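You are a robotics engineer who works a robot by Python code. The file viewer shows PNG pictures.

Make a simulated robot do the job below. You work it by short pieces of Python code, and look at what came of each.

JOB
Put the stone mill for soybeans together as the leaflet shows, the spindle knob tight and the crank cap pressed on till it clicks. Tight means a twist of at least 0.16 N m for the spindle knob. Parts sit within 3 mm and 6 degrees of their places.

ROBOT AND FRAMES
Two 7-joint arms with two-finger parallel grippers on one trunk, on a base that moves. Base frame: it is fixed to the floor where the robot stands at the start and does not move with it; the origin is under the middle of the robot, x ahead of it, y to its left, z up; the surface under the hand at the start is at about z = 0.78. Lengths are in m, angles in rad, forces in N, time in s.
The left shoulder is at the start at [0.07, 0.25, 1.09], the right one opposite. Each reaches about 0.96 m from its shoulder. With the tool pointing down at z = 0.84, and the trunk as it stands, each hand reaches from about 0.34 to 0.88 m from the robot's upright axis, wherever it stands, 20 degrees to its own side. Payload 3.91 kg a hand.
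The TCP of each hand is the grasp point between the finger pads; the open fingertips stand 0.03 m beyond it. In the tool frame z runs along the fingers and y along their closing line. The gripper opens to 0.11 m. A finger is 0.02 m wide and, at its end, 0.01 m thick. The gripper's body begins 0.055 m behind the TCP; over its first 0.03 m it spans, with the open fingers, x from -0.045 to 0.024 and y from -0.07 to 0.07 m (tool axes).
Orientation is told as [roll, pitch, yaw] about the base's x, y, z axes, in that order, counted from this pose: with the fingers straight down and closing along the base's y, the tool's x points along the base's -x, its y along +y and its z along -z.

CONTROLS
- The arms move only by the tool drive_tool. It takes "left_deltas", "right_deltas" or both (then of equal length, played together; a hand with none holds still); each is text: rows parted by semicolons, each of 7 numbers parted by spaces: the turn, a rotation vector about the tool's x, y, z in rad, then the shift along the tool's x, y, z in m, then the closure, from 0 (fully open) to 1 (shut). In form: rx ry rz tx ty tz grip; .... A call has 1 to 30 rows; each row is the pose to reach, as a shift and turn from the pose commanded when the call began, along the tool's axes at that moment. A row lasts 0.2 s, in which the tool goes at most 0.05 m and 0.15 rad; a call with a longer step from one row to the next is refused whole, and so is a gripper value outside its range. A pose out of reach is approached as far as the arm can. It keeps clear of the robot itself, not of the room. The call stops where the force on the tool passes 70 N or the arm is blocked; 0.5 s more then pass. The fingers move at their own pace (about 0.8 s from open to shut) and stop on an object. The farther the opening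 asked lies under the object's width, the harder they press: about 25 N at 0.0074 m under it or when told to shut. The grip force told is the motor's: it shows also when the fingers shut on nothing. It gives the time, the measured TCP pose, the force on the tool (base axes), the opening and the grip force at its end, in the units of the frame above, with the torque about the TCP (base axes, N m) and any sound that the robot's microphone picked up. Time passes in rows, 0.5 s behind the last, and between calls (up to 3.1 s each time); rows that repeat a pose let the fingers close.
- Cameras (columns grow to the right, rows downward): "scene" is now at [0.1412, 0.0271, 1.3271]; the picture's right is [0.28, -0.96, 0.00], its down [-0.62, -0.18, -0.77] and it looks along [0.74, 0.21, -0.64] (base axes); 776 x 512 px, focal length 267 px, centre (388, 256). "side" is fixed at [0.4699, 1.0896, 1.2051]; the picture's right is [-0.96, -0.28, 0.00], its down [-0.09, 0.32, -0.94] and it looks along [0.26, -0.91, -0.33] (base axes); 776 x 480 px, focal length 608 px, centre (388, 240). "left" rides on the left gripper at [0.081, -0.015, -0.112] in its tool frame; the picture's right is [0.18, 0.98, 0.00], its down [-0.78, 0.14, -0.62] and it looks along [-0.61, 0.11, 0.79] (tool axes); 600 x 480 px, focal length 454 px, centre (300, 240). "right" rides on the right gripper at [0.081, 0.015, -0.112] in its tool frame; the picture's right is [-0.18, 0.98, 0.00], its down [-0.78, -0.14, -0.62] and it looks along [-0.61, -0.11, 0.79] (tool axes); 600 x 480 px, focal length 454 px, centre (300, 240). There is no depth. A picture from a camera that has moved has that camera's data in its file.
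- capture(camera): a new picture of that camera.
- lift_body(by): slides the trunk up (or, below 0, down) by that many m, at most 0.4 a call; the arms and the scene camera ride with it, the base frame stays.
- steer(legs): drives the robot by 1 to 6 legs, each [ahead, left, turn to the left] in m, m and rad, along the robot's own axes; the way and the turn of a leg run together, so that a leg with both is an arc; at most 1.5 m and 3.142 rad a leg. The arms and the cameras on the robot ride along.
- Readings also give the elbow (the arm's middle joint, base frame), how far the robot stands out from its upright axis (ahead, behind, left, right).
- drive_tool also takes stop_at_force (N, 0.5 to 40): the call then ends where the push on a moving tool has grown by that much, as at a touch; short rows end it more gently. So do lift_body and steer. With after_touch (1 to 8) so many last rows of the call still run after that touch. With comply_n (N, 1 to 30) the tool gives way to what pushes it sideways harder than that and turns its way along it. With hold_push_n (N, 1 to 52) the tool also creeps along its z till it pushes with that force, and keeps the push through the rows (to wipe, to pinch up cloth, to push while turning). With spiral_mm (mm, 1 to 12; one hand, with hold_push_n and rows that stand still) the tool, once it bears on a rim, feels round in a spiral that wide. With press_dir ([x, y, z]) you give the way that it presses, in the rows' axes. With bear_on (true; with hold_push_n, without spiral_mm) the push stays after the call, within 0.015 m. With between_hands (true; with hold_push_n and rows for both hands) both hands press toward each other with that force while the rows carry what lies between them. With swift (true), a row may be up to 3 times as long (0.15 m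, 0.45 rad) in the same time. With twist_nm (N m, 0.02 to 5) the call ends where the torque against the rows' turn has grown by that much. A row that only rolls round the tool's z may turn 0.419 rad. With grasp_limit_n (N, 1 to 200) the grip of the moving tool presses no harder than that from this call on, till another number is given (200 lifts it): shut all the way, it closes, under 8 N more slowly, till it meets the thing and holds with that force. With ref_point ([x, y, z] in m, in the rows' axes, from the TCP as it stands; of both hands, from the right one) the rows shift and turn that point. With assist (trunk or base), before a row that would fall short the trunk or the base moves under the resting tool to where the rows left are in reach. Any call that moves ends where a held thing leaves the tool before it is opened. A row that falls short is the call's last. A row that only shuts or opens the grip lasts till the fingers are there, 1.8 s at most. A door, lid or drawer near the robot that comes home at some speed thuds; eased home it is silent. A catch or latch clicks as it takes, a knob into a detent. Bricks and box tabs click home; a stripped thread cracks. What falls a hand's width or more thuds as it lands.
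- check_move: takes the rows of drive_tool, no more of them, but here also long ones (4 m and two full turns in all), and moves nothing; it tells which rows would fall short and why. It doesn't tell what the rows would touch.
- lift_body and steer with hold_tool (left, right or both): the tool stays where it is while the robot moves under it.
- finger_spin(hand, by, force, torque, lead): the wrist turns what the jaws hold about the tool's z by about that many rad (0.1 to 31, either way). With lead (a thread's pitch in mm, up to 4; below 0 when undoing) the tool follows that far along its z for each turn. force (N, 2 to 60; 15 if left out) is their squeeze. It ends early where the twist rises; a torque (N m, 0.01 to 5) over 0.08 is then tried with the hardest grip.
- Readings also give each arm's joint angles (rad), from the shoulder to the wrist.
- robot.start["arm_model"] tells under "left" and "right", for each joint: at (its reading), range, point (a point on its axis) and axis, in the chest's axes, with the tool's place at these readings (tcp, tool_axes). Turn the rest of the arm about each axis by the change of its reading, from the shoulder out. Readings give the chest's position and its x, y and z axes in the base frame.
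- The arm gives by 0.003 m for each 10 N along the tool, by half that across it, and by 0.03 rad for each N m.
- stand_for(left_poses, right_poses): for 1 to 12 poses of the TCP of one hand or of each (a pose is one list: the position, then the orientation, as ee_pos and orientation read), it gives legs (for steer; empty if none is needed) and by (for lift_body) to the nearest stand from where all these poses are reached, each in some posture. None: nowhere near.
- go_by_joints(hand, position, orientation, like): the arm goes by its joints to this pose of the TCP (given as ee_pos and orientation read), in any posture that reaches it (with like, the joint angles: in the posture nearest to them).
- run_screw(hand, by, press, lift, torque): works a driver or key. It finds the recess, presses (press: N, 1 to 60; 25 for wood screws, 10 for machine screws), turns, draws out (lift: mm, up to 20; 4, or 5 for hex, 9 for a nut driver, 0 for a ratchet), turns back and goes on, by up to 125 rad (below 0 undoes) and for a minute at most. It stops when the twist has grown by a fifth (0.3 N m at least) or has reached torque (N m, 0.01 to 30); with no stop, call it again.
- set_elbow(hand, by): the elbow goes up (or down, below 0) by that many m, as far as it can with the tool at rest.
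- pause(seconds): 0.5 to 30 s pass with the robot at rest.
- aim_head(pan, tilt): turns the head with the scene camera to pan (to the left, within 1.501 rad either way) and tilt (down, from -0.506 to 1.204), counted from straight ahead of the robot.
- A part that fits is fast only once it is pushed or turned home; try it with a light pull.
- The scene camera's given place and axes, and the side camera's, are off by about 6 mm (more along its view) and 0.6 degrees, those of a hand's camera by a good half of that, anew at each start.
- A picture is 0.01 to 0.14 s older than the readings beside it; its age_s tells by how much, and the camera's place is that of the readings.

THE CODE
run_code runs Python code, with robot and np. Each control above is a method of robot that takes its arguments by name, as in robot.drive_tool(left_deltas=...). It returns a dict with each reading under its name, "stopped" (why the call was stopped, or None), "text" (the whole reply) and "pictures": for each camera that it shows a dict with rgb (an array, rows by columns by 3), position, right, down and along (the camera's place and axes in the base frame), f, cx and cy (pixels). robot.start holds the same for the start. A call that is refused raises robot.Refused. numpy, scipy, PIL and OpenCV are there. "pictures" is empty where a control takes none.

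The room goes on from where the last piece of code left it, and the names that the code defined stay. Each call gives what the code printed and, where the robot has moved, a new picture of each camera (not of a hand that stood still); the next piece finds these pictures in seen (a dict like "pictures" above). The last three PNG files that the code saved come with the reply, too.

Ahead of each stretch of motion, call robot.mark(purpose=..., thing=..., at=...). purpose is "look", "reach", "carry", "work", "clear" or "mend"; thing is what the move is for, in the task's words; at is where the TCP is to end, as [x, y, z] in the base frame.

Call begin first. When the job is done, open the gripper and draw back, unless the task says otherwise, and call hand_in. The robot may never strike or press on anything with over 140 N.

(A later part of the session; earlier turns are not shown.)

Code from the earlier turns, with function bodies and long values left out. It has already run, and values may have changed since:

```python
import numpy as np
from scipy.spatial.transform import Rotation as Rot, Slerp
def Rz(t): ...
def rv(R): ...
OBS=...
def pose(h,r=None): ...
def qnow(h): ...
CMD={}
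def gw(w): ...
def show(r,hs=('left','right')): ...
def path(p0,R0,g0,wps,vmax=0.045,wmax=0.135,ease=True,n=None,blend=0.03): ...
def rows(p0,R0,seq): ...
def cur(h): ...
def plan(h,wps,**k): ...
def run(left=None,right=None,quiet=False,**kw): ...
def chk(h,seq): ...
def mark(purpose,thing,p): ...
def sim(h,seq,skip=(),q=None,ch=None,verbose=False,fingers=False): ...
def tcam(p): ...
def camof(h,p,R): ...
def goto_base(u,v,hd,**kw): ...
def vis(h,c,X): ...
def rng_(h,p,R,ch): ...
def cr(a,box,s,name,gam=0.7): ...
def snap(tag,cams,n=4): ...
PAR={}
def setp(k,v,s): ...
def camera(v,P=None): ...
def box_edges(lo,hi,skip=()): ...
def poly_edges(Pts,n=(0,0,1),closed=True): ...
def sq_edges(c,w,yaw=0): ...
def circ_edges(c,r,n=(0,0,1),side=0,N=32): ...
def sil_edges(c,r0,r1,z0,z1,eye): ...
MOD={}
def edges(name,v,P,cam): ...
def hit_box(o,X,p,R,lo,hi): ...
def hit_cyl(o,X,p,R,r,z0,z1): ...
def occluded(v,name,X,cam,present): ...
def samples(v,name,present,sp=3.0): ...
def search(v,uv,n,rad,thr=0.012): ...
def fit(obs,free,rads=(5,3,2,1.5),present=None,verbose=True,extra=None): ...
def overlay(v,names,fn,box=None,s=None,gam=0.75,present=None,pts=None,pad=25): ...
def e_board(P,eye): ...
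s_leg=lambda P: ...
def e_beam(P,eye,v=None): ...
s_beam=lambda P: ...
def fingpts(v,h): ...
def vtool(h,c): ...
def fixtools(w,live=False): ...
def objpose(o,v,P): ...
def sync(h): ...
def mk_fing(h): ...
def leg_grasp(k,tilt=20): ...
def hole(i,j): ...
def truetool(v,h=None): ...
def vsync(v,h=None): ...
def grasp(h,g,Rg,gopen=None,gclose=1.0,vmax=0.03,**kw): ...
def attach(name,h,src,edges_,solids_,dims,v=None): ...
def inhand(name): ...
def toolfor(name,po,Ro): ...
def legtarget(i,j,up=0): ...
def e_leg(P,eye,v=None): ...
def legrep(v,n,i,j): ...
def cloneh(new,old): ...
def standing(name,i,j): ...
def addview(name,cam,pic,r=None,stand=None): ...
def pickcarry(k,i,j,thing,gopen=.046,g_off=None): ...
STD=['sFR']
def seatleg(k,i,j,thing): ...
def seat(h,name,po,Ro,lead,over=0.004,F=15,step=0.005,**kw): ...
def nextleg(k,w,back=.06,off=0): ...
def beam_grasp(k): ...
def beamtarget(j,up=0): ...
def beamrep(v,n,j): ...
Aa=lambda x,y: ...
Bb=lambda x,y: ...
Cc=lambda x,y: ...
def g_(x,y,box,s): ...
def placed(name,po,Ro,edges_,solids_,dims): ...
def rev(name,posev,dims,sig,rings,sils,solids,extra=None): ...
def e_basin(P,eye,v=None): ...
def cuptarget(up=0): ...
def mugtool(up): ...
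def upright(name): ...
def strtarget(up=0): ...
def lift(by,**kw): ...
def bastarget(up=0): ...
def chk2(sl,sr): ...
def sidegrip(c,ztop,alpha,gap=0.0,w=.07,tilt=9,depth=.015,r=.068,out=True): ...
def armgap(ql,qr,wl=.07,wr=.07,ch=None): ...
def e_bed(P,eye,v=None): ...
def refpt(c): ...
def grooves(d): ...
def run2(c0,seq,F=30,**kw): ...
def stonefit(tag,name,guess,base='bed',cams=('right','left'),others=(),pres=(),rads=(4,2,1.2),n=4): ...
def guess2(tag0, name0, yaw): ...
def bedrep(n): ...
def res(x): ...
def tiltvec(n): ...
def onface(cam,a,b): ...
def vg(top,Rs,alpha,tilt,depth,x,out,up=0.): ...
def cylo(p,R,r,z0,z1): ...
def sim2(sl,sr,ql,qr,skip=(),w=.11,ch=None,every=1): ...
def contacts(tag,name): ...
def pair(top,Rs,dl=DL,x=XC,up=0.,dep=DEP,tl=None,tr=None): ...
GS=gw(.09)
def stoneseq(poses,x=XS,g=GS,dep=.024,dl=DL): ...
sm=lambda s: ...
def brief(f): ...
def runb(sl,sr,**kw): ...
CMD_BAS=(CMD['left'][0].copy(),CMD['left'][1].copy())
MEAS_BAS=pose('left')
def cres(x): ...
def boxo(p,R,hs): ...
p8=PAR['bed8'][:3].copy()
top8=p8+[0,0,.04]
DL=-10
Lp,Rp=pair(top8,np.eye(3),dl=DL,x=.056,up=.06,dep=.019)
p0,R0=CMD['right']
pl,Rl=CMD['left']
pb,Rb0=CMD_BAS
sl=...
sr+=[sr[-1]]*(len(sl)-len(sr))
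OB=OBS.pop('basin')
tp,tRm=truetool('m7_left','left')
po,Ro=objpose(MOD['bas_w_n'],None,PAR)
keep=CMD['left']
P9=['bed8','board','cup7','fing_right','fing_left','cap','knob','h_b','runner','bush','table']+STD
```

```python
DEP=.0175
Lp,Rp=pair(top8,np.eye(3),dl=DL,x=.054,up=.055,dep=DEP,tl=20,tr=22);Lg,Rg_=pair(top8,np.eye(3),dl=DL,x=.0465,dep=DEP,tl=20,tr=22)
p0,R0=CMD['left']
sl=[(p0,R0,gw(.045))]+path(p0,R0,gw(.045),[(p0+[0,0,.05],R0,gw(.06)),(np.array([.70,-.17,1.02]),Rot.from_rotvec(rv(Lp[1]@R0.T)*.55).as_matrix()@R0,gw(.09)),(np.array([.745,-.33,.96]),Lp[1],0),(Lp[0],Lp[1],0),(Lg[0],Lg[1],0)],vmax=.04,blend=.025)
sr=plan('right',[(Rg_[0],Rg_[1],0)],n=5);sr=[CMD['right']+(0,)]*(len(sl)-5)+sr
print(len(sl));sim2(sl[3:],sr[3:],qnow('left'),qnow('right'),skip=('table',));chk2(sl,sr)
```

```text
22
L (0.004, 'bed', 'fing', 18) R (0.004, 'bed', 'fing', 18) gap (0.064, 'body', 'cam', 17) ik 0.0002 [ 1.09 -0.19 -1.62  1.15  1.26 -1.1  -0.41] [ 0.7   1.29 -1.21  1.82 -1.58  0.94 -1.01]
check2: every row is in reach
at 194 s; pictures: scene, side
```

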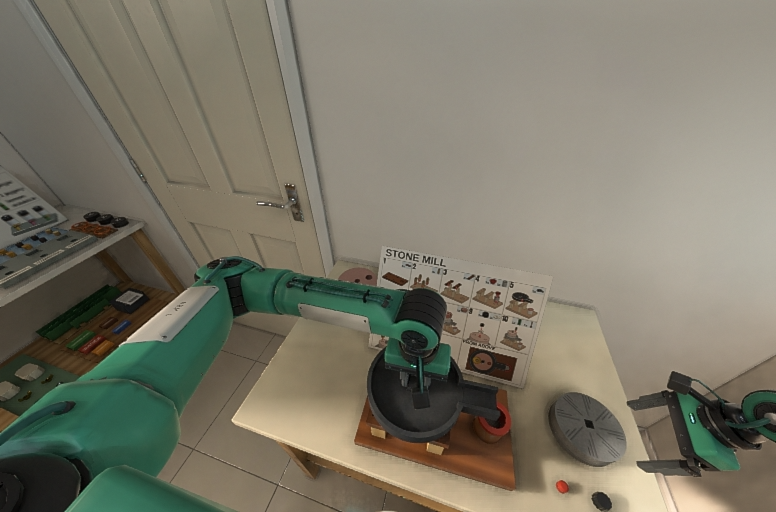

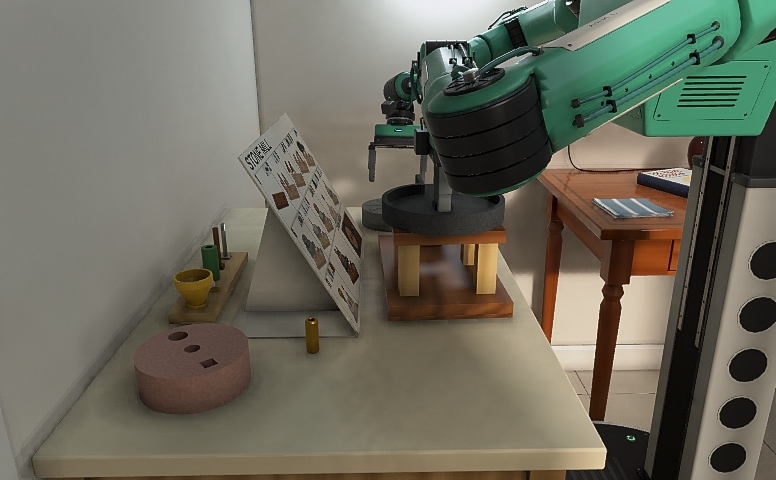

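```python
Lp,Rp=pair(top8,np.eye(3),dl=DL,x=.056,up=.055,dep=DEP,tl=20,tr=22);Lg,Rg_=pair(top8,np.eye(3),dl=DL,x=.050,dep=DEP,tl=20,tr=22)
sl=[(p0,R0,gw(.045))]+path(p0,R0,gw(.045),[(p0+[0,0,.05],R0,gw(.06)),(np.array([.70,-.17,1.02]),Rot.from_rotvec(rv(Lp[1]@R0.T)*.55).as_matrix()@R0,gw(.09)),(np.array([.745,-.33,.96]),Lp[1],0),(Lp[0],Lp[1],0),(Lg[0],Lg[1],0)],vmax=.04,blend=.025)
sr=plan('right',[(Rg_[0],Rg_[1],0)],n=5);sr=[CMD['right']+(0,)]*(len(sl)-5)+sr
sim2(sl[3:],sr[3:],qnow('left'),qnow('right'),skip=('table','bed'))
mark('reach','bed stone',Lg[0])
r=run(left=sl,right=sr)
snap('n5',['left','right','scene','side'],4)
setp('bas2',PAR['bas_w_n'],[.002,.002,.002,.02,.02,.02]);MOD['bas2']=dict(MOD['bas_w'],pose='bas2')
P9=['bed8','board','cup7','fing_right','fing_left','cap','knob','bas2','runner','bush','table']+STD
fit({'n5_left':['bed8'],'n5_right':['bed8'],'n5_scene':['board','bas2','table'],'n5_side':['bas2','board','pbL','sNL','sFL','runner','table']},['bas2','view_n5_left','view_n5_right','view_n5_scene'],rads=(10,7,5,3,2,1.5),present=P9)
print(PAR['bas2']-PAR['bas_w_n']);contacts('n5','bed8')
```

```text
L (0.0311, 'leaf', 'body', 18) R (0.0495, 'knob', 'fing', 18) gap (0.068, 'body', 'cam', 15) ik 0.0002 [ 1.09 -0.18 -1.62  1.16  1.26 -1.1  -0.41] [ 0.7   1.29 -1.21  1.82 -1.57  0.94 -1.02]
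t 199.4 stopped: None
  left p [ 0.7491 -0.3412  0.8253] z [-0.062 -0.338 -0.939] x [ 0.169  0.924 -0.344] F [-0.8  0.  -0.5] Tq [-0.07  0.01  0.01] w 0.1088 ff 0.1 q [ 1.08 -0.17 -1.61  1.17  1.24 -1.1  -0.41]
  right p [ 0.7266 -0.4794  0.8255] z [ 0.07   0.371 -0.926] x [0.16  0.912 0.377] F [ 0.4 -0.5 -0.1] Tq [ 0.    0.01 -0.01] w 0.1074 ff 0.1 q [ 0.69  1.3  -1.2   1.83 -1.58  0.92 -1.02]
  | left joints allow a turn about the tool's z of: [2.618, -3.491]
  | right joints allow a turn about the tool's z of: [4.014, -1.92]
  | stops so far: 1, the hardest at 72 N
bas2 [ 0.6643 -0.0281  0.9124 -1.5201  0.0031  0.0032] +- [0.2 0.4 0.2 3.2 2.5 3. ]
{'n5_left': (438, 0.18), 'n5_right': (310, 0.1), 'n5_scene': (354, 0.13), 'n5_side': (700, 0.18)}
[-0.0001 -0.0004  0.0001  0.0061  0.003   0.0019]
left -1 r 0.0762 z 0.0210 ang 126.1 w 0.1088 tilt 20.0
left 1 r 0.0707 z 0.0206 ang 30.6 w 0.1088 tilt 20.0
right -1 r 0.0743 z 0.0221 ang -149.9 w 0.1074 tilt 22.2
right 1 r 0.0733 z 0.0225 ang -56.6 w 0.1074 tilt 22.2
at 199 s; pictures: scene, right, left, side
```

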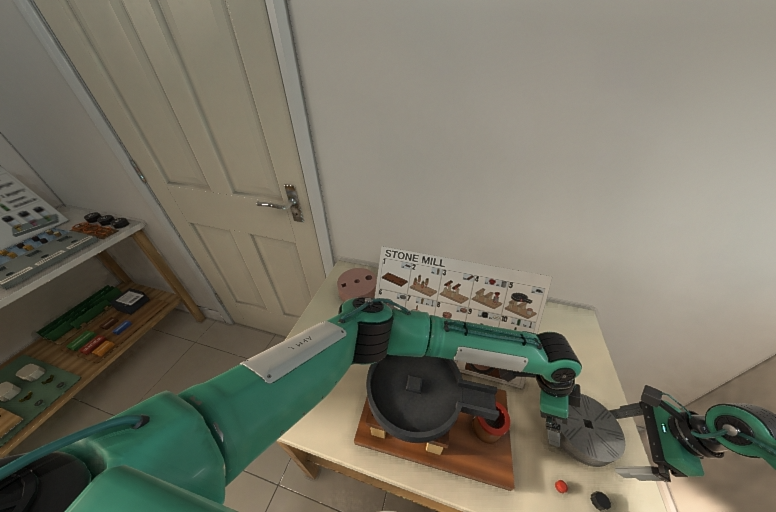

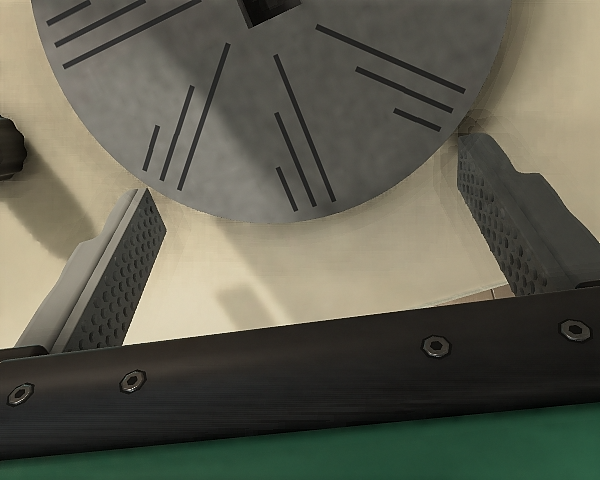

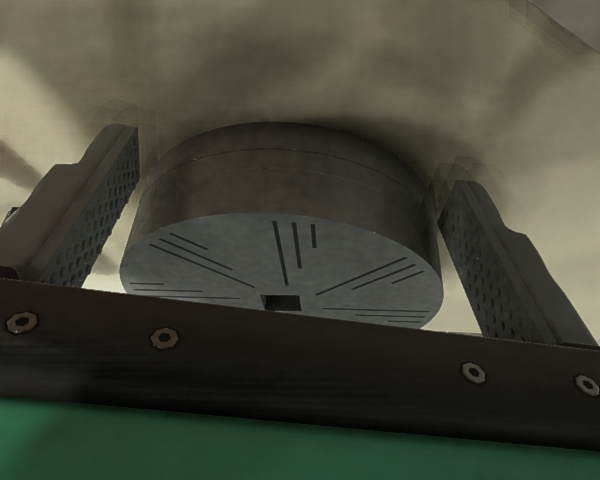

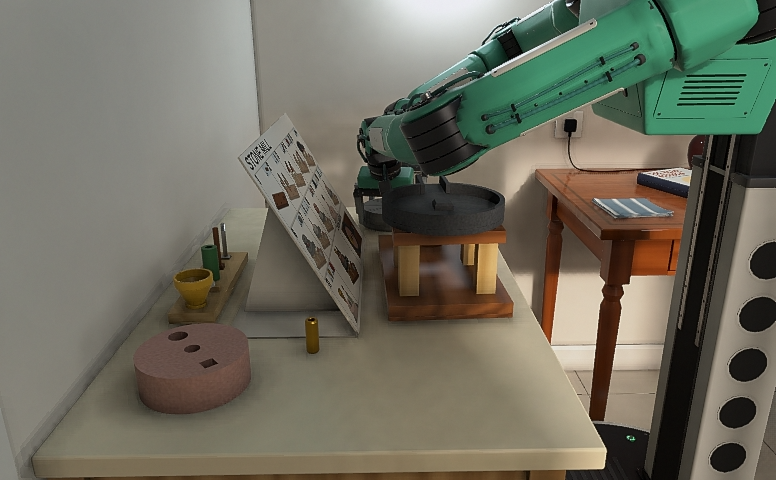

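```python
vsync('n5_left');vsync('n5_right')
TL,TR=22,23;I3=np.eye(3);XS=.0235
a1,b1=stoneseq([(top8,I3)]*6,[.044,.039,.034,.028,XS,XS],g=0,dep=DEP,dl=DL)
seatB=np.r_[PAR['bas2'][:2]*.5+PAR['bas_w_n'][:2]*.5,.926];topM=seatB+[0,0,.04];dyaw=PAR['bas2'][3]*.5+PAR['bas_w_n'][3]*.5+np.pi/2-PAR['bed8'][3];print(dyaw)
a2,b2=stoneseq([(top8+[0,0,z],I3) for z in(0,.003,.009,.018,.027,.033)],XS,dep=DEP,dl=DL)
mark('carry','bed stone',topM)
r=runb(a1+a2,b1+b2)
snap('n6',['left','right','scene'],3)
def stonefit2(tag,name,guess,base='bed',others=('board','table'),cams=('left','right','scene'),present=None,side=False):
    setp(name,guess,[.004]*3+[.03]*3);MOD[name]=dict(MOD[base],pose=name)
    pr=[name]+[k for k in (present or P9) if not k.startswith(base)]
    ob={tag+'_'+c:[name]+(list(others) if c in('scene','side') else []) for c in cams}
    fit(ob,[name]+['view_'+k for k in ob if not k.endswith('side')],rads=(14,10,7,5,3,2,1.5),present=pr)
    return pr
pr=stonefit2('n6','bed9',np.r_[p8+[0,0,.031],PAR['bed8'][3],0,0]);contacts('n6','bed9')
```

```text
vsync left [-3.0666 -0.1562 -1.6903] [ 0.0011  0.0028 -0.0088]
vsync right [-0.6673 -0.6268 -0.2882] [ 0.0035 -0.0048  0.0026]
-0.005746877436074514
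t 202.3 stopped: None
  left p [ 0.7527 -0.3518  0.8528] z [-0.064 -0.323 -0.944] x [ 0.169  0.929 -0.329] F [ 4.4 36.9 -8.4] Tq [ 1.04 -0.03 -0.62] w 0.11 ff 25.4 q [ 1.12 -0.2  -1.58  1.17  1.26 -1.16 -0.39]
  right p [ 0.73   -0.4681  0.8567] z [ 0.065  0.341 -0.938] x [0.165 0.923 0.347] F [ -4.2 -36.6  -5. ] Tq [-1.09 -0.06  0.24] w 0.1096 ff 24.4 q [ 0.74  1.31 -1.18  1.9  -1.62  1.   -0.91]
  | left joints allow a turn about the tool's z of: [2.618, -3.491]
  | right joints allow a turn about the tool's z of: [3.84, -2.094]
  | stops so far: 1, the hardest at 72 N
bed9 [ 0.7398 -0.4109  0.8079  0.0454 -0.0502  0.0045] +- [0.5 0.5 0.6 1.6 2.2 1.8]
{'n6_left': (415, 0.12), 'n6_right': (355, 0.08), 'n6_scene': (303, 0.16)}
left -1 r 0.0675 z 0.0227 ang 131.0 w 0.1100 tilt 16.2
left 1 r 0.0681 z 0.0215 ang 22.6 w 0.1100 tilt 16.2
right -1 r 0.0675 z 0.0226 ang -157.4 w 0.1096 tilt 23.0
right 1 r 0.0669 z 0.0225 ang -48.2 w 0.1096 tilt 23.0
at 202 s; pictures: scene, right, left, side
```

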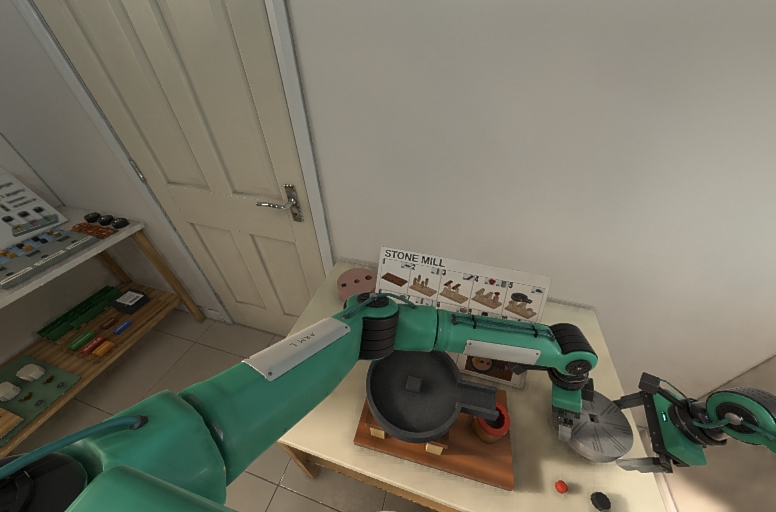

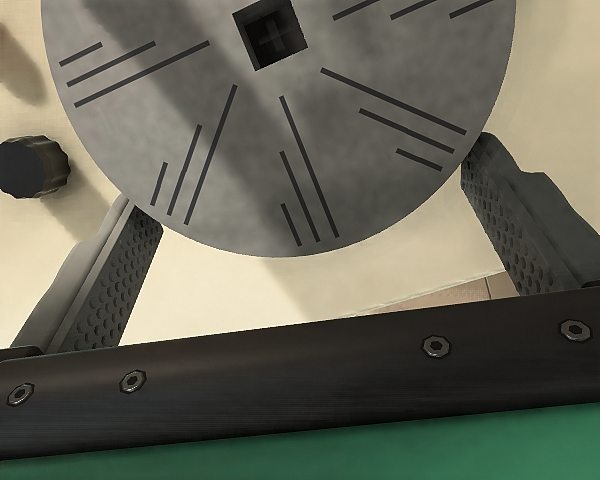

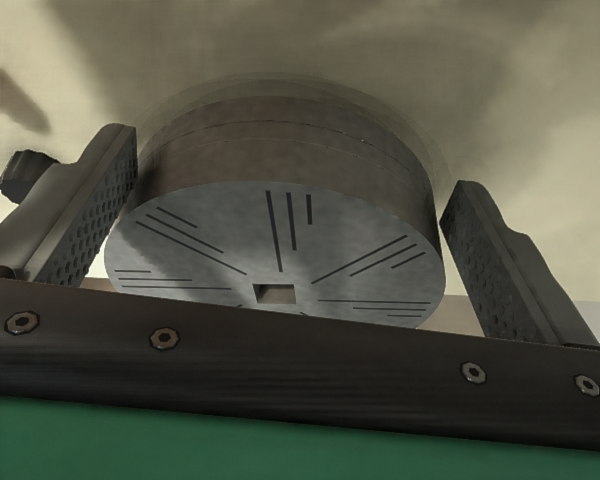

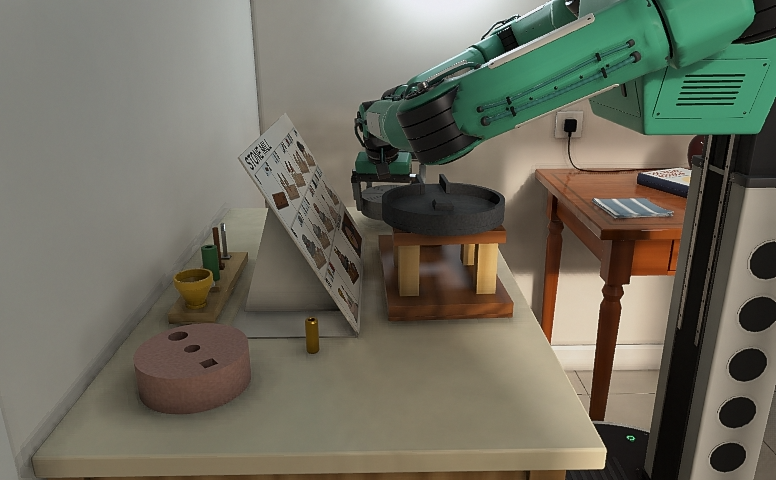

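```python
def spath(top0,Rs0,wps,vmax=.017,blend=.04):
    s=path(top0,Rs0,0,[(p,R,0) for p,R in wps],vmax=vmax,blend=blend);return [(a,b) for a,b,_ in s]
Rx=lambda a:Rot.from_rotvec([a,0,0]).as_matrix()
Rc1=Rx(.025)@Rz(dyaw)
ps_=spath(top8+[0,0,.033],I3,[(top8+[0,0,.11],Rx(.025)),(np.array([.715,-.325,1.008]),Rc1),(topM+[0,-.03,.040],Rc1),(topM+[0,0,.030],Rc1)])
# smoother start and end
a3,b3=stoneseq(ps_,XS,dep=DEP,dl=DL);print(len(ps_))
TL=TR=19;aa,bb=stoneseq(ps_,.039,dep=DEP,dl=DL);TL,TR=22,23
sim2(aa,bb,qnow('left'),qnow('right'),skip=('bed',));sim2(a3,b3,qnow('left'),qnow('right'),skip=('bed',));chk2(a3,b3)
ang=np.linspace(0,6.28,60);ring=np.vstack([np.c_[r_*np.cos(ang),r_*np.sin(ang),0*ang-.04] for r_ in(.068,.05,.03,.01)])
for t_,_ in ps_[::2]: print(t_,min((round(float(OBS[k](t_+ring).min()),4),k) for k in OBS if k!='bed'))
```

```text
32
L (0.0291, 'basin', 'fing', 31) R (0.0263, 'basin', 'fing', 31) gap (0.038, 'body', 'cam', 30) ik 0.0002 [ 1.22  0.82 -1.38  2.24  1.46 -1.37 -0.37] [ 1.05  0.49 -1.27  2.25 -1.99  1.53  0.24]
L (0.0278, 'basin', 'fing', 31) R (0.0254, 'basin', 'fing', 31) gap (0.028, 'body', 'cam', 0) ik 0.0002 [ 1.2   0.81 -1.37  2.24  1.46 -1.33 -0.37] [ 1.04  0.49 -1.28  2.24 -2.03  1.46  0.23]
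check2: every row is in reach
[ 0.7382 -0.4105  0.8578] (0.0378, 'table')
[ 0.7382 -0.4105  0.886 ] (0.066, 'table')
[ 0.7368 -0.4054  0.9168] (0.0835, 'leaf')
[ 0.7331 -0.3917  0.9436] (0.0867, 'leaf')
[ 0.7272 -0.3699  0.9667] (0.0888, 'leaf')
[ 0.7207 -0.3455  0.9877] (0.0913, 'basin')
[ 0.7143 -0.3184  1.0015] (0.0658, 'basin')
[ 0.708  -0.2882  1.0075] (0.0404, 'basin')
[ 0.7018 -0.2557  1.0075] (0.0236, 'basin')
[ 0.6957 -0.2231  1.0072] (0.0233, 'basin')
[ 0.6895 -0.1904  1.007 ] (0.023, 'basin')
[ 0.6833 -0.1578  1.0067] (0.0227, 'basin')
[ 0.6771 -0.1252  1.0065] (0.0225, 'basin')
[ 0.671  -0.0926  1.0061] (0.0221, 'basin')
[ 0.6663 -0.0603  1.0033] (0.0193, 'basin')
[ 0.6643 -0.0331  0.9977] (0.0137, 'basin')
at 202 s; pictures: scene, side
```

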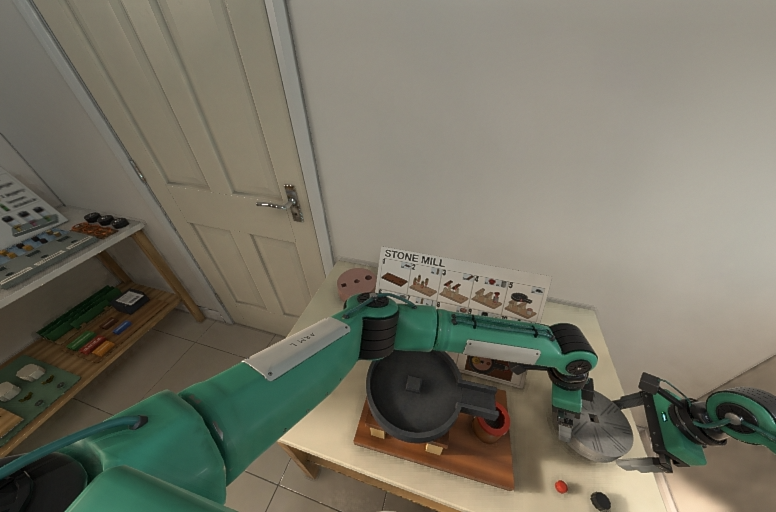

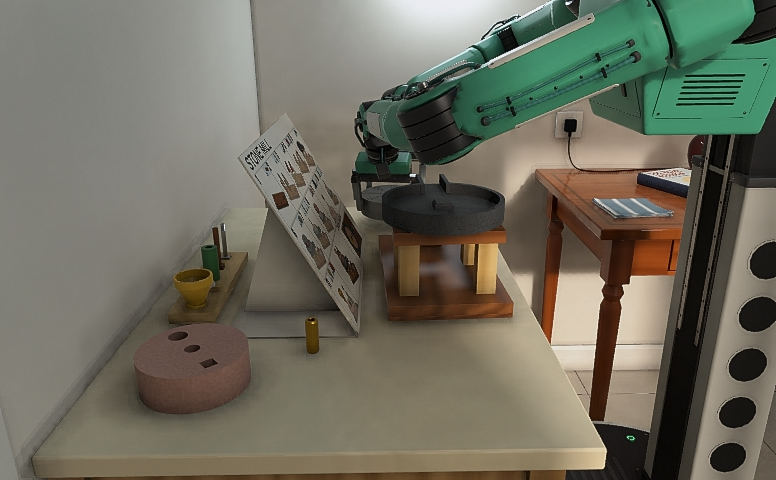

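```python
P1=np.array([.724,-.365,.99])
pA=spath(top8+[0,0,.033],I3,[(top8+[0,0,.11],Rx(.025)),(P1,Rc1)],vmax=.015)
a3,b3=stoneseq(pA,XS,dep=DEP,dl=DL)
r=runb(a3,b3)
snap('n7',['left','right','scene'],3)
pr=stonefit2('n7','bed10',np.r_[P1-[0,0,.043],PAR['bed9'][3]+dyaw,-.01,0]);contacts('n7','bed10')
```

```text
t 205.3 stopped: None
  left p [ 0.7378 -0.3063  0.9939] z [-0.065 -0.29  -0.955] x [ 0.172  0.939 -0.297] F [ 5.9 45.1 -7.9] Tq [ 1.28 -0.06 -0.54] w 0.11 ff 25.3 q [ 1.31 -0.08 -1.47  1.48  1.38 -1.37 -0.22]
  right p [ 0.715  -0.4218  0.993 ] z [ 0.062  0.358 -0.932] x [0.168 0.916 0.363] F [ -5.7 -43.8  -8. ] Tq [-1.23  0.06  0.23] w 0.1096 ff 24.8 q [ 0.89  1.37 -1.04  2.13 -1.52  1.24 -0.7 ]
  | left joints allow a turn about the tool's z of: [2.793, -3.316]
  | right joints allow a turn about the tool's z of: [3.665, -2.269]
  | stops so far: 1, the hardest at 72 N
bed10 [ 0.7263 -0.3644  0.9468  0.0422 -0.0154  0.0035] +- [0.5 0.5 0.5 1.6 2.1 1.8]
{'n7_left': (418, 0.1), 'n7_right': (357, 0.09), 'n7_scene': (287, 0.35)}
left -1 r 0.0675 z 0.0227 ang 131.0 w 0.1100 tilt 16.5
left 1 r 0.0681 z 0.0216 ang 22.5 w 0.1100 tilt 16.5
right -1 r 0.0675 z 0.0227 ang -157.4 w 0.1096 tilt 22.1
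right 1 r 0.0669 z 0.0225 ang -48.2 w 0.1096 tilt 22.1
at 205 s; pictures: scene, right, left, side
```

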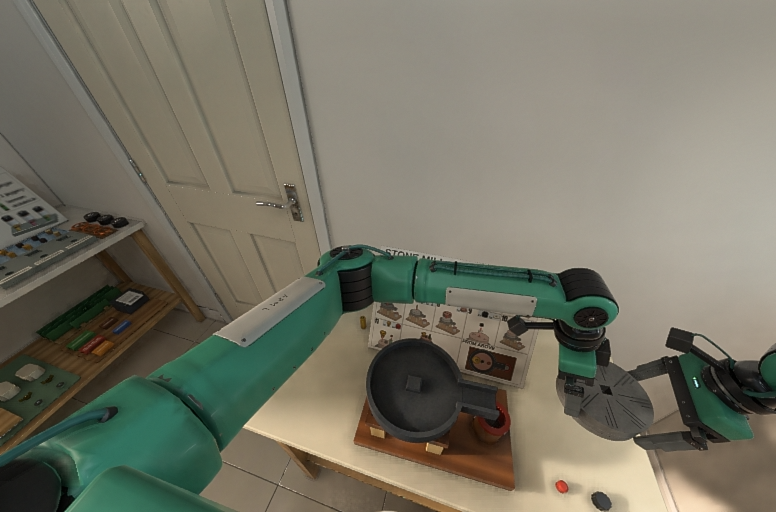

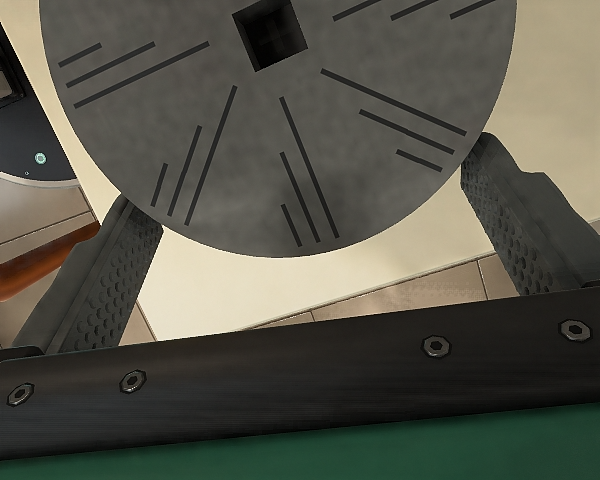

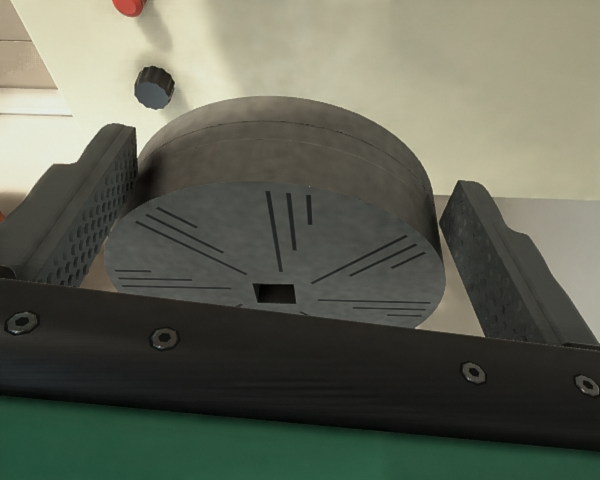

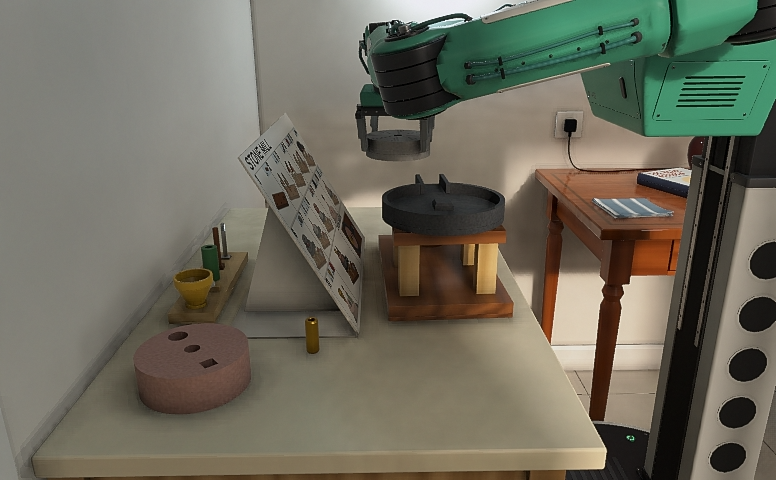

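```python
Rc2=Rx(.02)@Rz(dyaw+.006)
pB=spath(P1,Rc1,[(np.array([.713,-.31,1.008]),Rc1),(topM+[0,-.03,.038],Rc2),(topM+[0,0,.029],Rc2)],vmax=.014)
XS2=.0275;xs=XS+(XS2-XS)*np.clip(np.arange(1,len(pB)+1)/12,0,1);print(len(pB))
a3,b3=stoneseq(pB,xs,dep=DEP,dl=DL);chk2(a3,b3)
r=runb(a3,b3)
snap('n8',['left','right','scene','side'],4)
setp('bed11',np.r_[topM-[0,0,.013],PAR['bed10'][3],0,0],[.004]*3+[.03]*3);MOD['bed11']=dict(MOD['bed'],pose='bed11');pr=['bed11']+[k for k in P9 if k!='bed8']
fit({'n8_left':['bed11','bas2'],'n8_right':['bed11','bas2'],'n8_scene':['board','table'],'n8_side':['bed11','bas2','board','runner','table']},['bed11','view_n8_left','view_n8_right','view_n8_scene'],rads=(14,10,7,5,3,2,1.5),present=pr)
contacts('n8','bed11');print((PAR['bed11'][:3]-seatB)*1000,np.degrees(PAR['bed11'][3]-PAR['bas2'][3]-np.pi/2),np.degrees(PAR['bed11'][4:]))
overlay('n8_left',['bed11','bas2'],'a.png',present=pr,box=(0,0,600,340));overlay('n8_right',['bed11','bas2'],'b.png',present=pr,box=(0,0,600,340))
```

```text
27
check2: every row is in reach
t 211.2 stopped: None
  left p [0.6768 0.0337 1.0008] z [-0.062 -0.304 -0.951] x [ 0.161  0.937 -0.31 ] F [ 7.6 38.9 -5.8] Tq [ 1.12 -0.06 -0.21] w 0.11 ff 24.8 q [ 1.22  0.82 -1.39  2.24  1.45 -1.36 -0.36]
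  right p [ 0.6543 -0.0827  0.9959] z [ 0.059  0.359 -0.932] x [0.158 0.918 0.363] F [ -7.4 -39.1  -8.3] Tq [-1.09  0.08  0.34] w 0.1096 ff 24.3 q [ 1.04  0.51 -1.29  2.26 -2.01  1.49  0.22]
  | left joints allow a turn about the tool's z of: [2.618, -3.316]
  | right joints allow a turn about the tool's z of: [3.142, -3.491]
  | stops so far: 1, the hardest at 72 N
bed11 [ 0.6655 -0.0237  0.9508  0.0535  0.0441 -0.0057] +- [0.1 0.1 0.1 1.3 1.6 1.5]
{'n8_left': (540, 0.15), 'n8_right': (445, 0.11), 'n8_scene': (158, 0.27), 'n8_side': (644, 0.16)}
left -1 r 0.0675 z 0.0226 ang 131.1 w 0.1100 tilt 20.6
left 1 r 0.0680 z 0.0215 ang 22.5 w 0.1100 tilt 20.6
right -1 r 0.0675 z 0.0227 ang -157.4 w 0.1096 tilt 18.8
right 1 r 0.0670 z 0.0226 ang -48.2 w 0.1096 tilt 18.8
[ 1.1912  4.1965 24.7841] 0.16229164823917053 [ 2.5246 -0.3252]
a.png n8_left box (0, 0, 600, 340) scale 2.167
b.png n8_right box (0, 0, 600, 340) scale 2.167
at 211 s; pictures: scene, right, left, side, a.png, b.png
```

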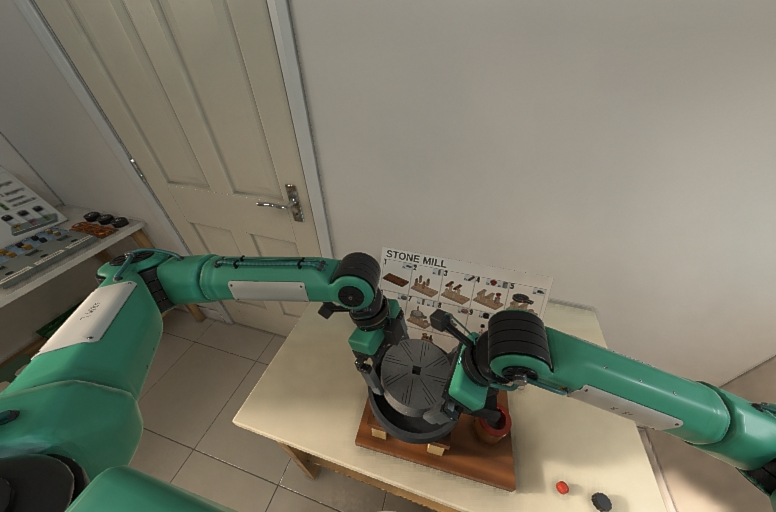

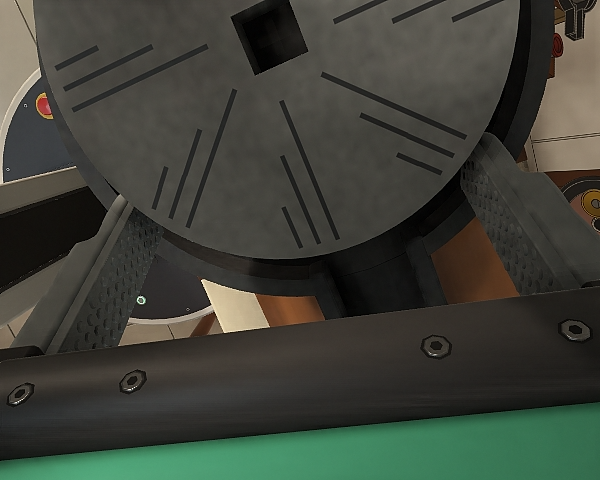

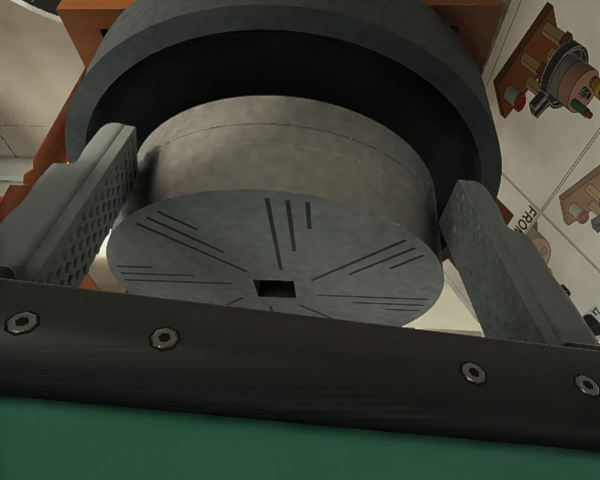

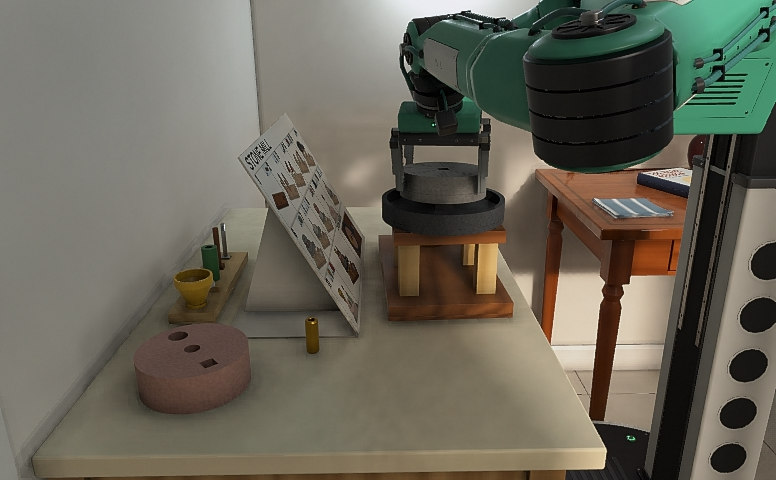

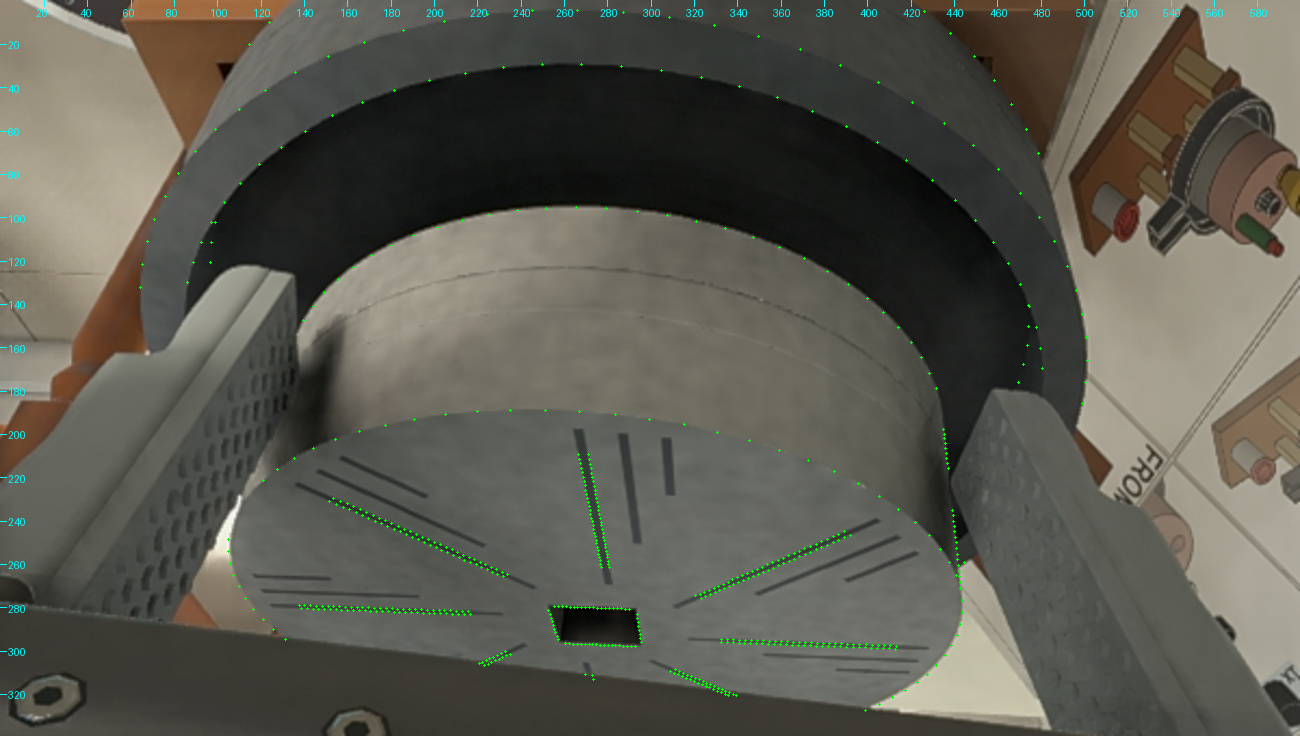

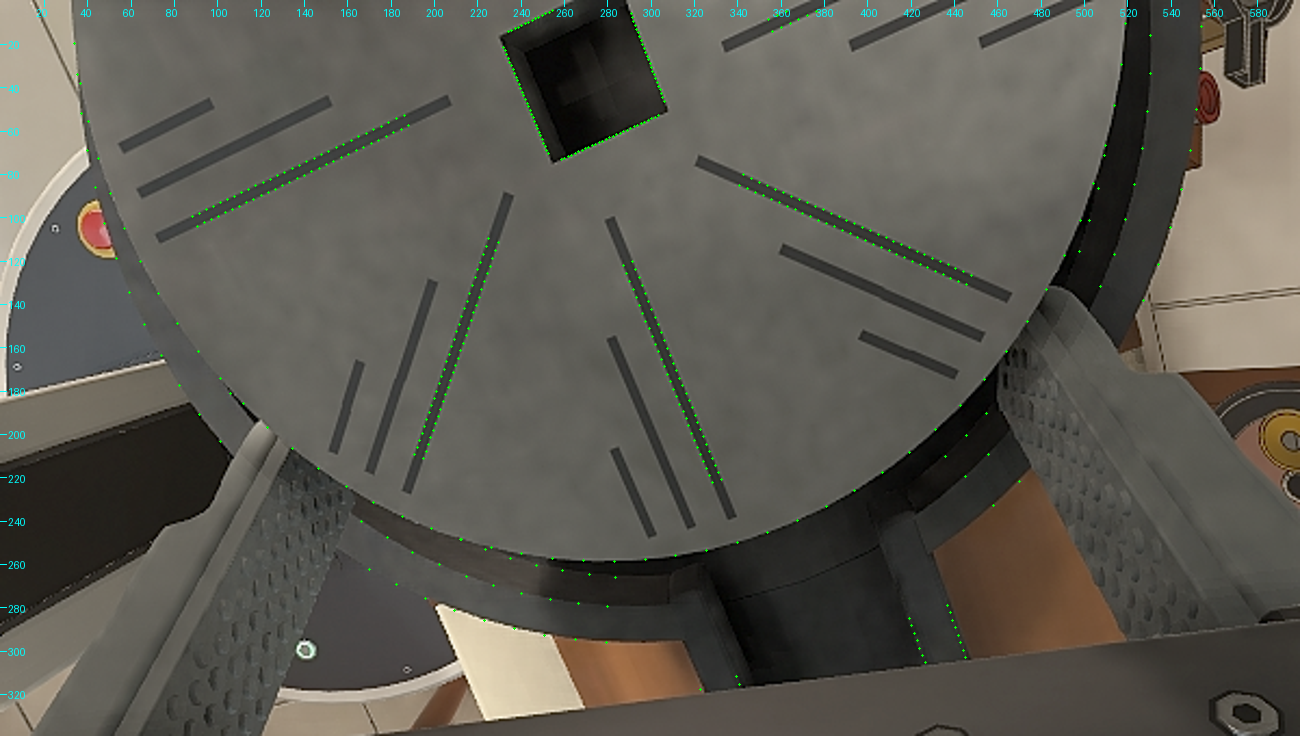

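```python
SC=[pB[-1][0].copy(),pB[-1][1].copy()]
def smove(dp,dr,n,x=None,g=GS,**kw):
    t0,R0=SC;ps=[(t0+np.array(dp)*f_,Rot.from_rotvec(np.array(dr)*f_).as_matrix()@R0) for f_ in sm(np.arange(1,n+1)/n)]
    a,b=stoneseq(ps,XS2 if x is None else x,g=g,dep=DEP,dl=DL);r=runb(a,b,**kw);SC[:]=ps[-1];return r
def bedcheck(tag,name,guess):
    snap(tag,['left','right','side'],3)
    setp(name,guess,[.004]*3+[.03]*3);MOD[name]=dict(MOD['bed'],pose=name);pr=[name]+[k for k in P9 if k!='bed8']
    fit({tag+'_left':[name,'bas2'],tag+'_right':[name,'bas2'],tag+'_side':[name,'bas2','board']},[name,'view_'+tag+'_left','view_'+tag+'_right'],rads=(14,10,7,5,3,2,1.5),present=pr)
    print('off mm',(PAR[name][:3]-np.r_[PAR['bas2'][:2],.9265])*1000,'yaw',np.degrees(PAR[name][3]-PAR['bas2'][3]-np.pi/2),'tilt',np.degrees(PAR[name][4:]));return pr
r=smove([-.001,-.0027,-.0085],[-.034,.004,-.002],4)
pr=bedcheck('n9','bed12',np.r_[seatB+[0,0,.016],PAR['bed11'][3],0,0])
```

```text
t 212.2 stopped: None
  left p [0.6756 0.031  0.9893] z [-0.067 -0.343 -0.937] x [ 0.158  0.924 -0.349] F [ 7.5 36.7 -6.4] Tq [ 1.04 -0.09 -0.31] w 0.11 ff 25.2 q [ 1.19  0.84 -1.39  2.24  1.44 -1.31 -0.39]
  right p [ 0.6554 -0.0844  0.9892] z [ 0.056  0.326 -0.944] x [0.159 0.93  0.331] F [ -7.5 -36.4  -9. ] Tq [-1.13  0.1   0.4 ] w 0.1096 ff 24.8 q [ 1.05  0.5  -1.3   2.25 -2.01  1.52  0.22]
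  | left joints allow a turn about the tool's z of: [2.618, -3.316]
  | right joints allow a turn about the tool's z of: [3.142, -3.491]
  | stops so far: 1, the hardest at 72 N
bed12 [ 0.6648 -0.0279  0.9426  0.0514  0.0125 -0.0034] +- [0.1 0.1 0.1 1.3 1.6 1.5]
{'n9_left': (539, 0.14), 'n9_right': (457, 0.11), 'n9_side': (404, 0.21)}
off mm [ 0.5282  0.2451 16.0958] yaw 0.03958185119484719 tilt [ 0.7147 -0.1974]
at 212 s; pictures: scene, right, left, side
```

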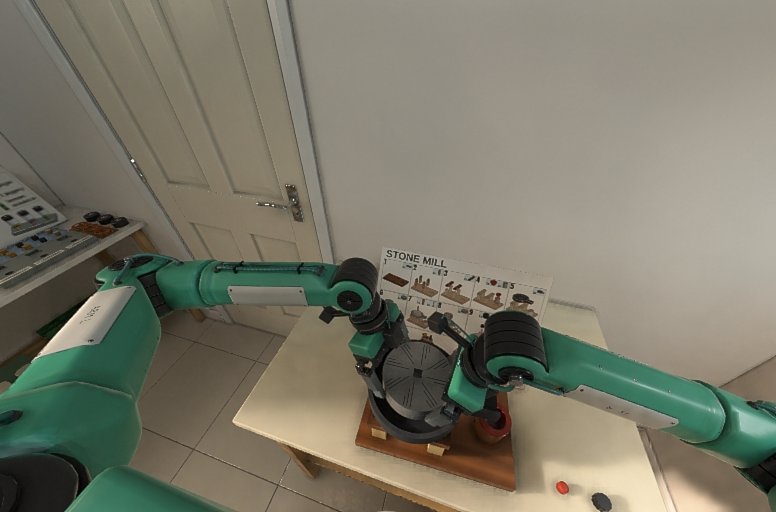

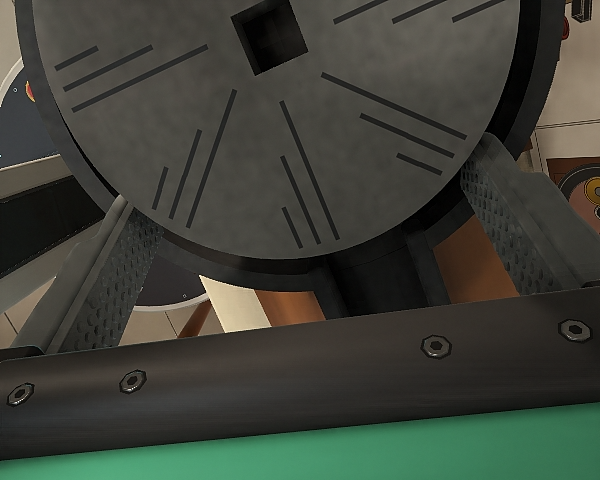

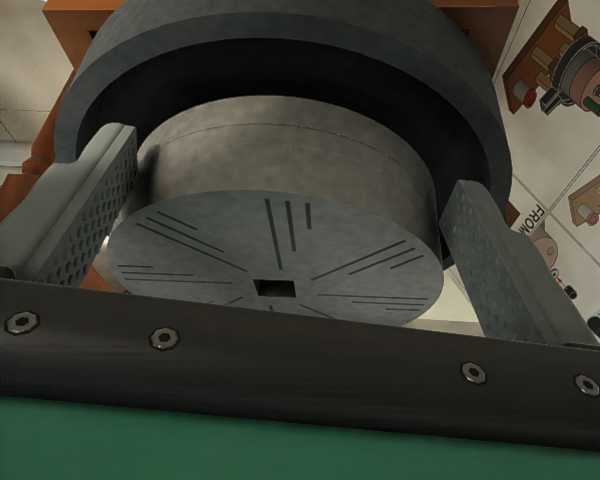

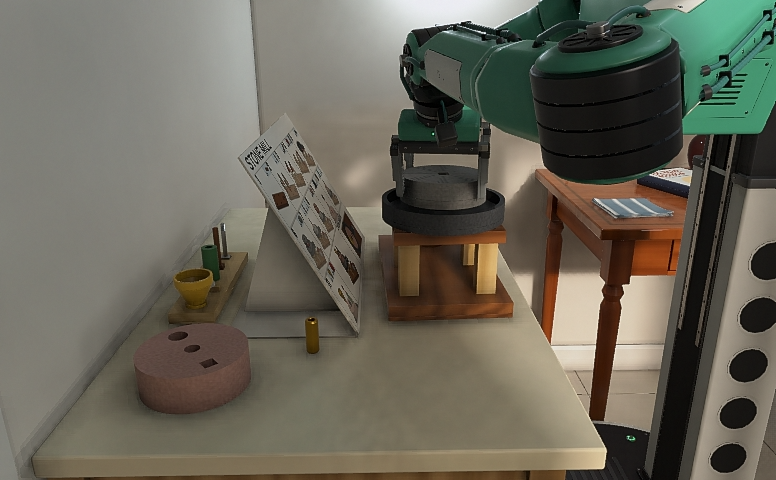

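```python
r=smove([-.0005,0,-.011],[-.010,.002,0],5)
Fz=r['left_force'][2]+r['right_force'][2];print(Fz)
if Fz<-10:
    r=smove([0,0,-.007],[0,0,0],3);print(r['left_force'][2]+r['right_force'][2])
pr=bedcheck('o1','bed13',np.r_[seatB+[0,0,.001],PAR['bed12'][3],0,0])
```

```text
t 213.7 stopped: None
  left p [0.6745 0.0305 0.9789] z [-0.067 -0.35  -0.934] x [ 0.156  0.921 -0.356] F [ 8.  35.5 -7.5] Tq [ 1.03 -0.06 -0.28] w 0.11 ff 25.4 q [ 1.17  0.84 -1.4   2.23  1.42 -1.29 -0.4 ]
  right p [ 0.6542 -0.0852  0.9795] z [ 0.055  0.316 -0.947] x [0.159 0.934 0.321] F [ -7.4 -36.2  -7.5] Tq [-1.07  0.07  0.4 ] w 0.1096 ff 24.5 q [ 1.04  0.5  -1.32  2.24 -2.03  1.51  0.22]
  | left joints allow a turn about the tool's z of: [2.618, -3.491]
  | right joints allow a turn about the tool's z of: [3.142, -3.491]
  | stops so far: 1, the hardest at 72 N
-15.0
t 214.5 stopped: None
  left p [0.6753 0.0319 0.9742] z [-0.066 -0.35  -0.934] x [ 0.154  0.922 -0.356] F [ 6.7 37.9 -0.4] Tq [ 1.01  0.02 -0.23] w 0.11 ff 25.5 q [ 1.16  0.84 -1.41  2.23  1.4  -1.28 -0.4 ]
  right p [ 0.6541 -0.086   0.9743] z [ 0.054  0.317 -0.947] x [0.156 0.934 0.321] F [ -5.4 -38.5  -1.8] Tq [-1.07  0.18  0.47] w 0.1096 ff 24.6 q [ 1.03  0.5  -1.33  2.23 -2.04  1.5   0.21]
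  | left joints allow a turn about the tool's z of: [2.618, -3.491]
  | right joints allow a turn about the tool's z of: [3.142, -4.363]
  | stops so far: 1, the hardest at 72 N
-2.2
bed13 [ 0.6639 -0.0285  0.9262  0.057   0.0006  0.0007] +- [0.1 0.1 0.1 1.4 1.5 1.4]
{'o1_left': (530, 0.13), 'o1_right': (444, 0.1), 'o1_side': (352, 0.2)}
off mm [-0.3384 -0.3982 -0.2999] yaw 0.35842468522897286 tilt [0.0352 0.0418]
at 215 s; pictures: scene, right, left, side
```

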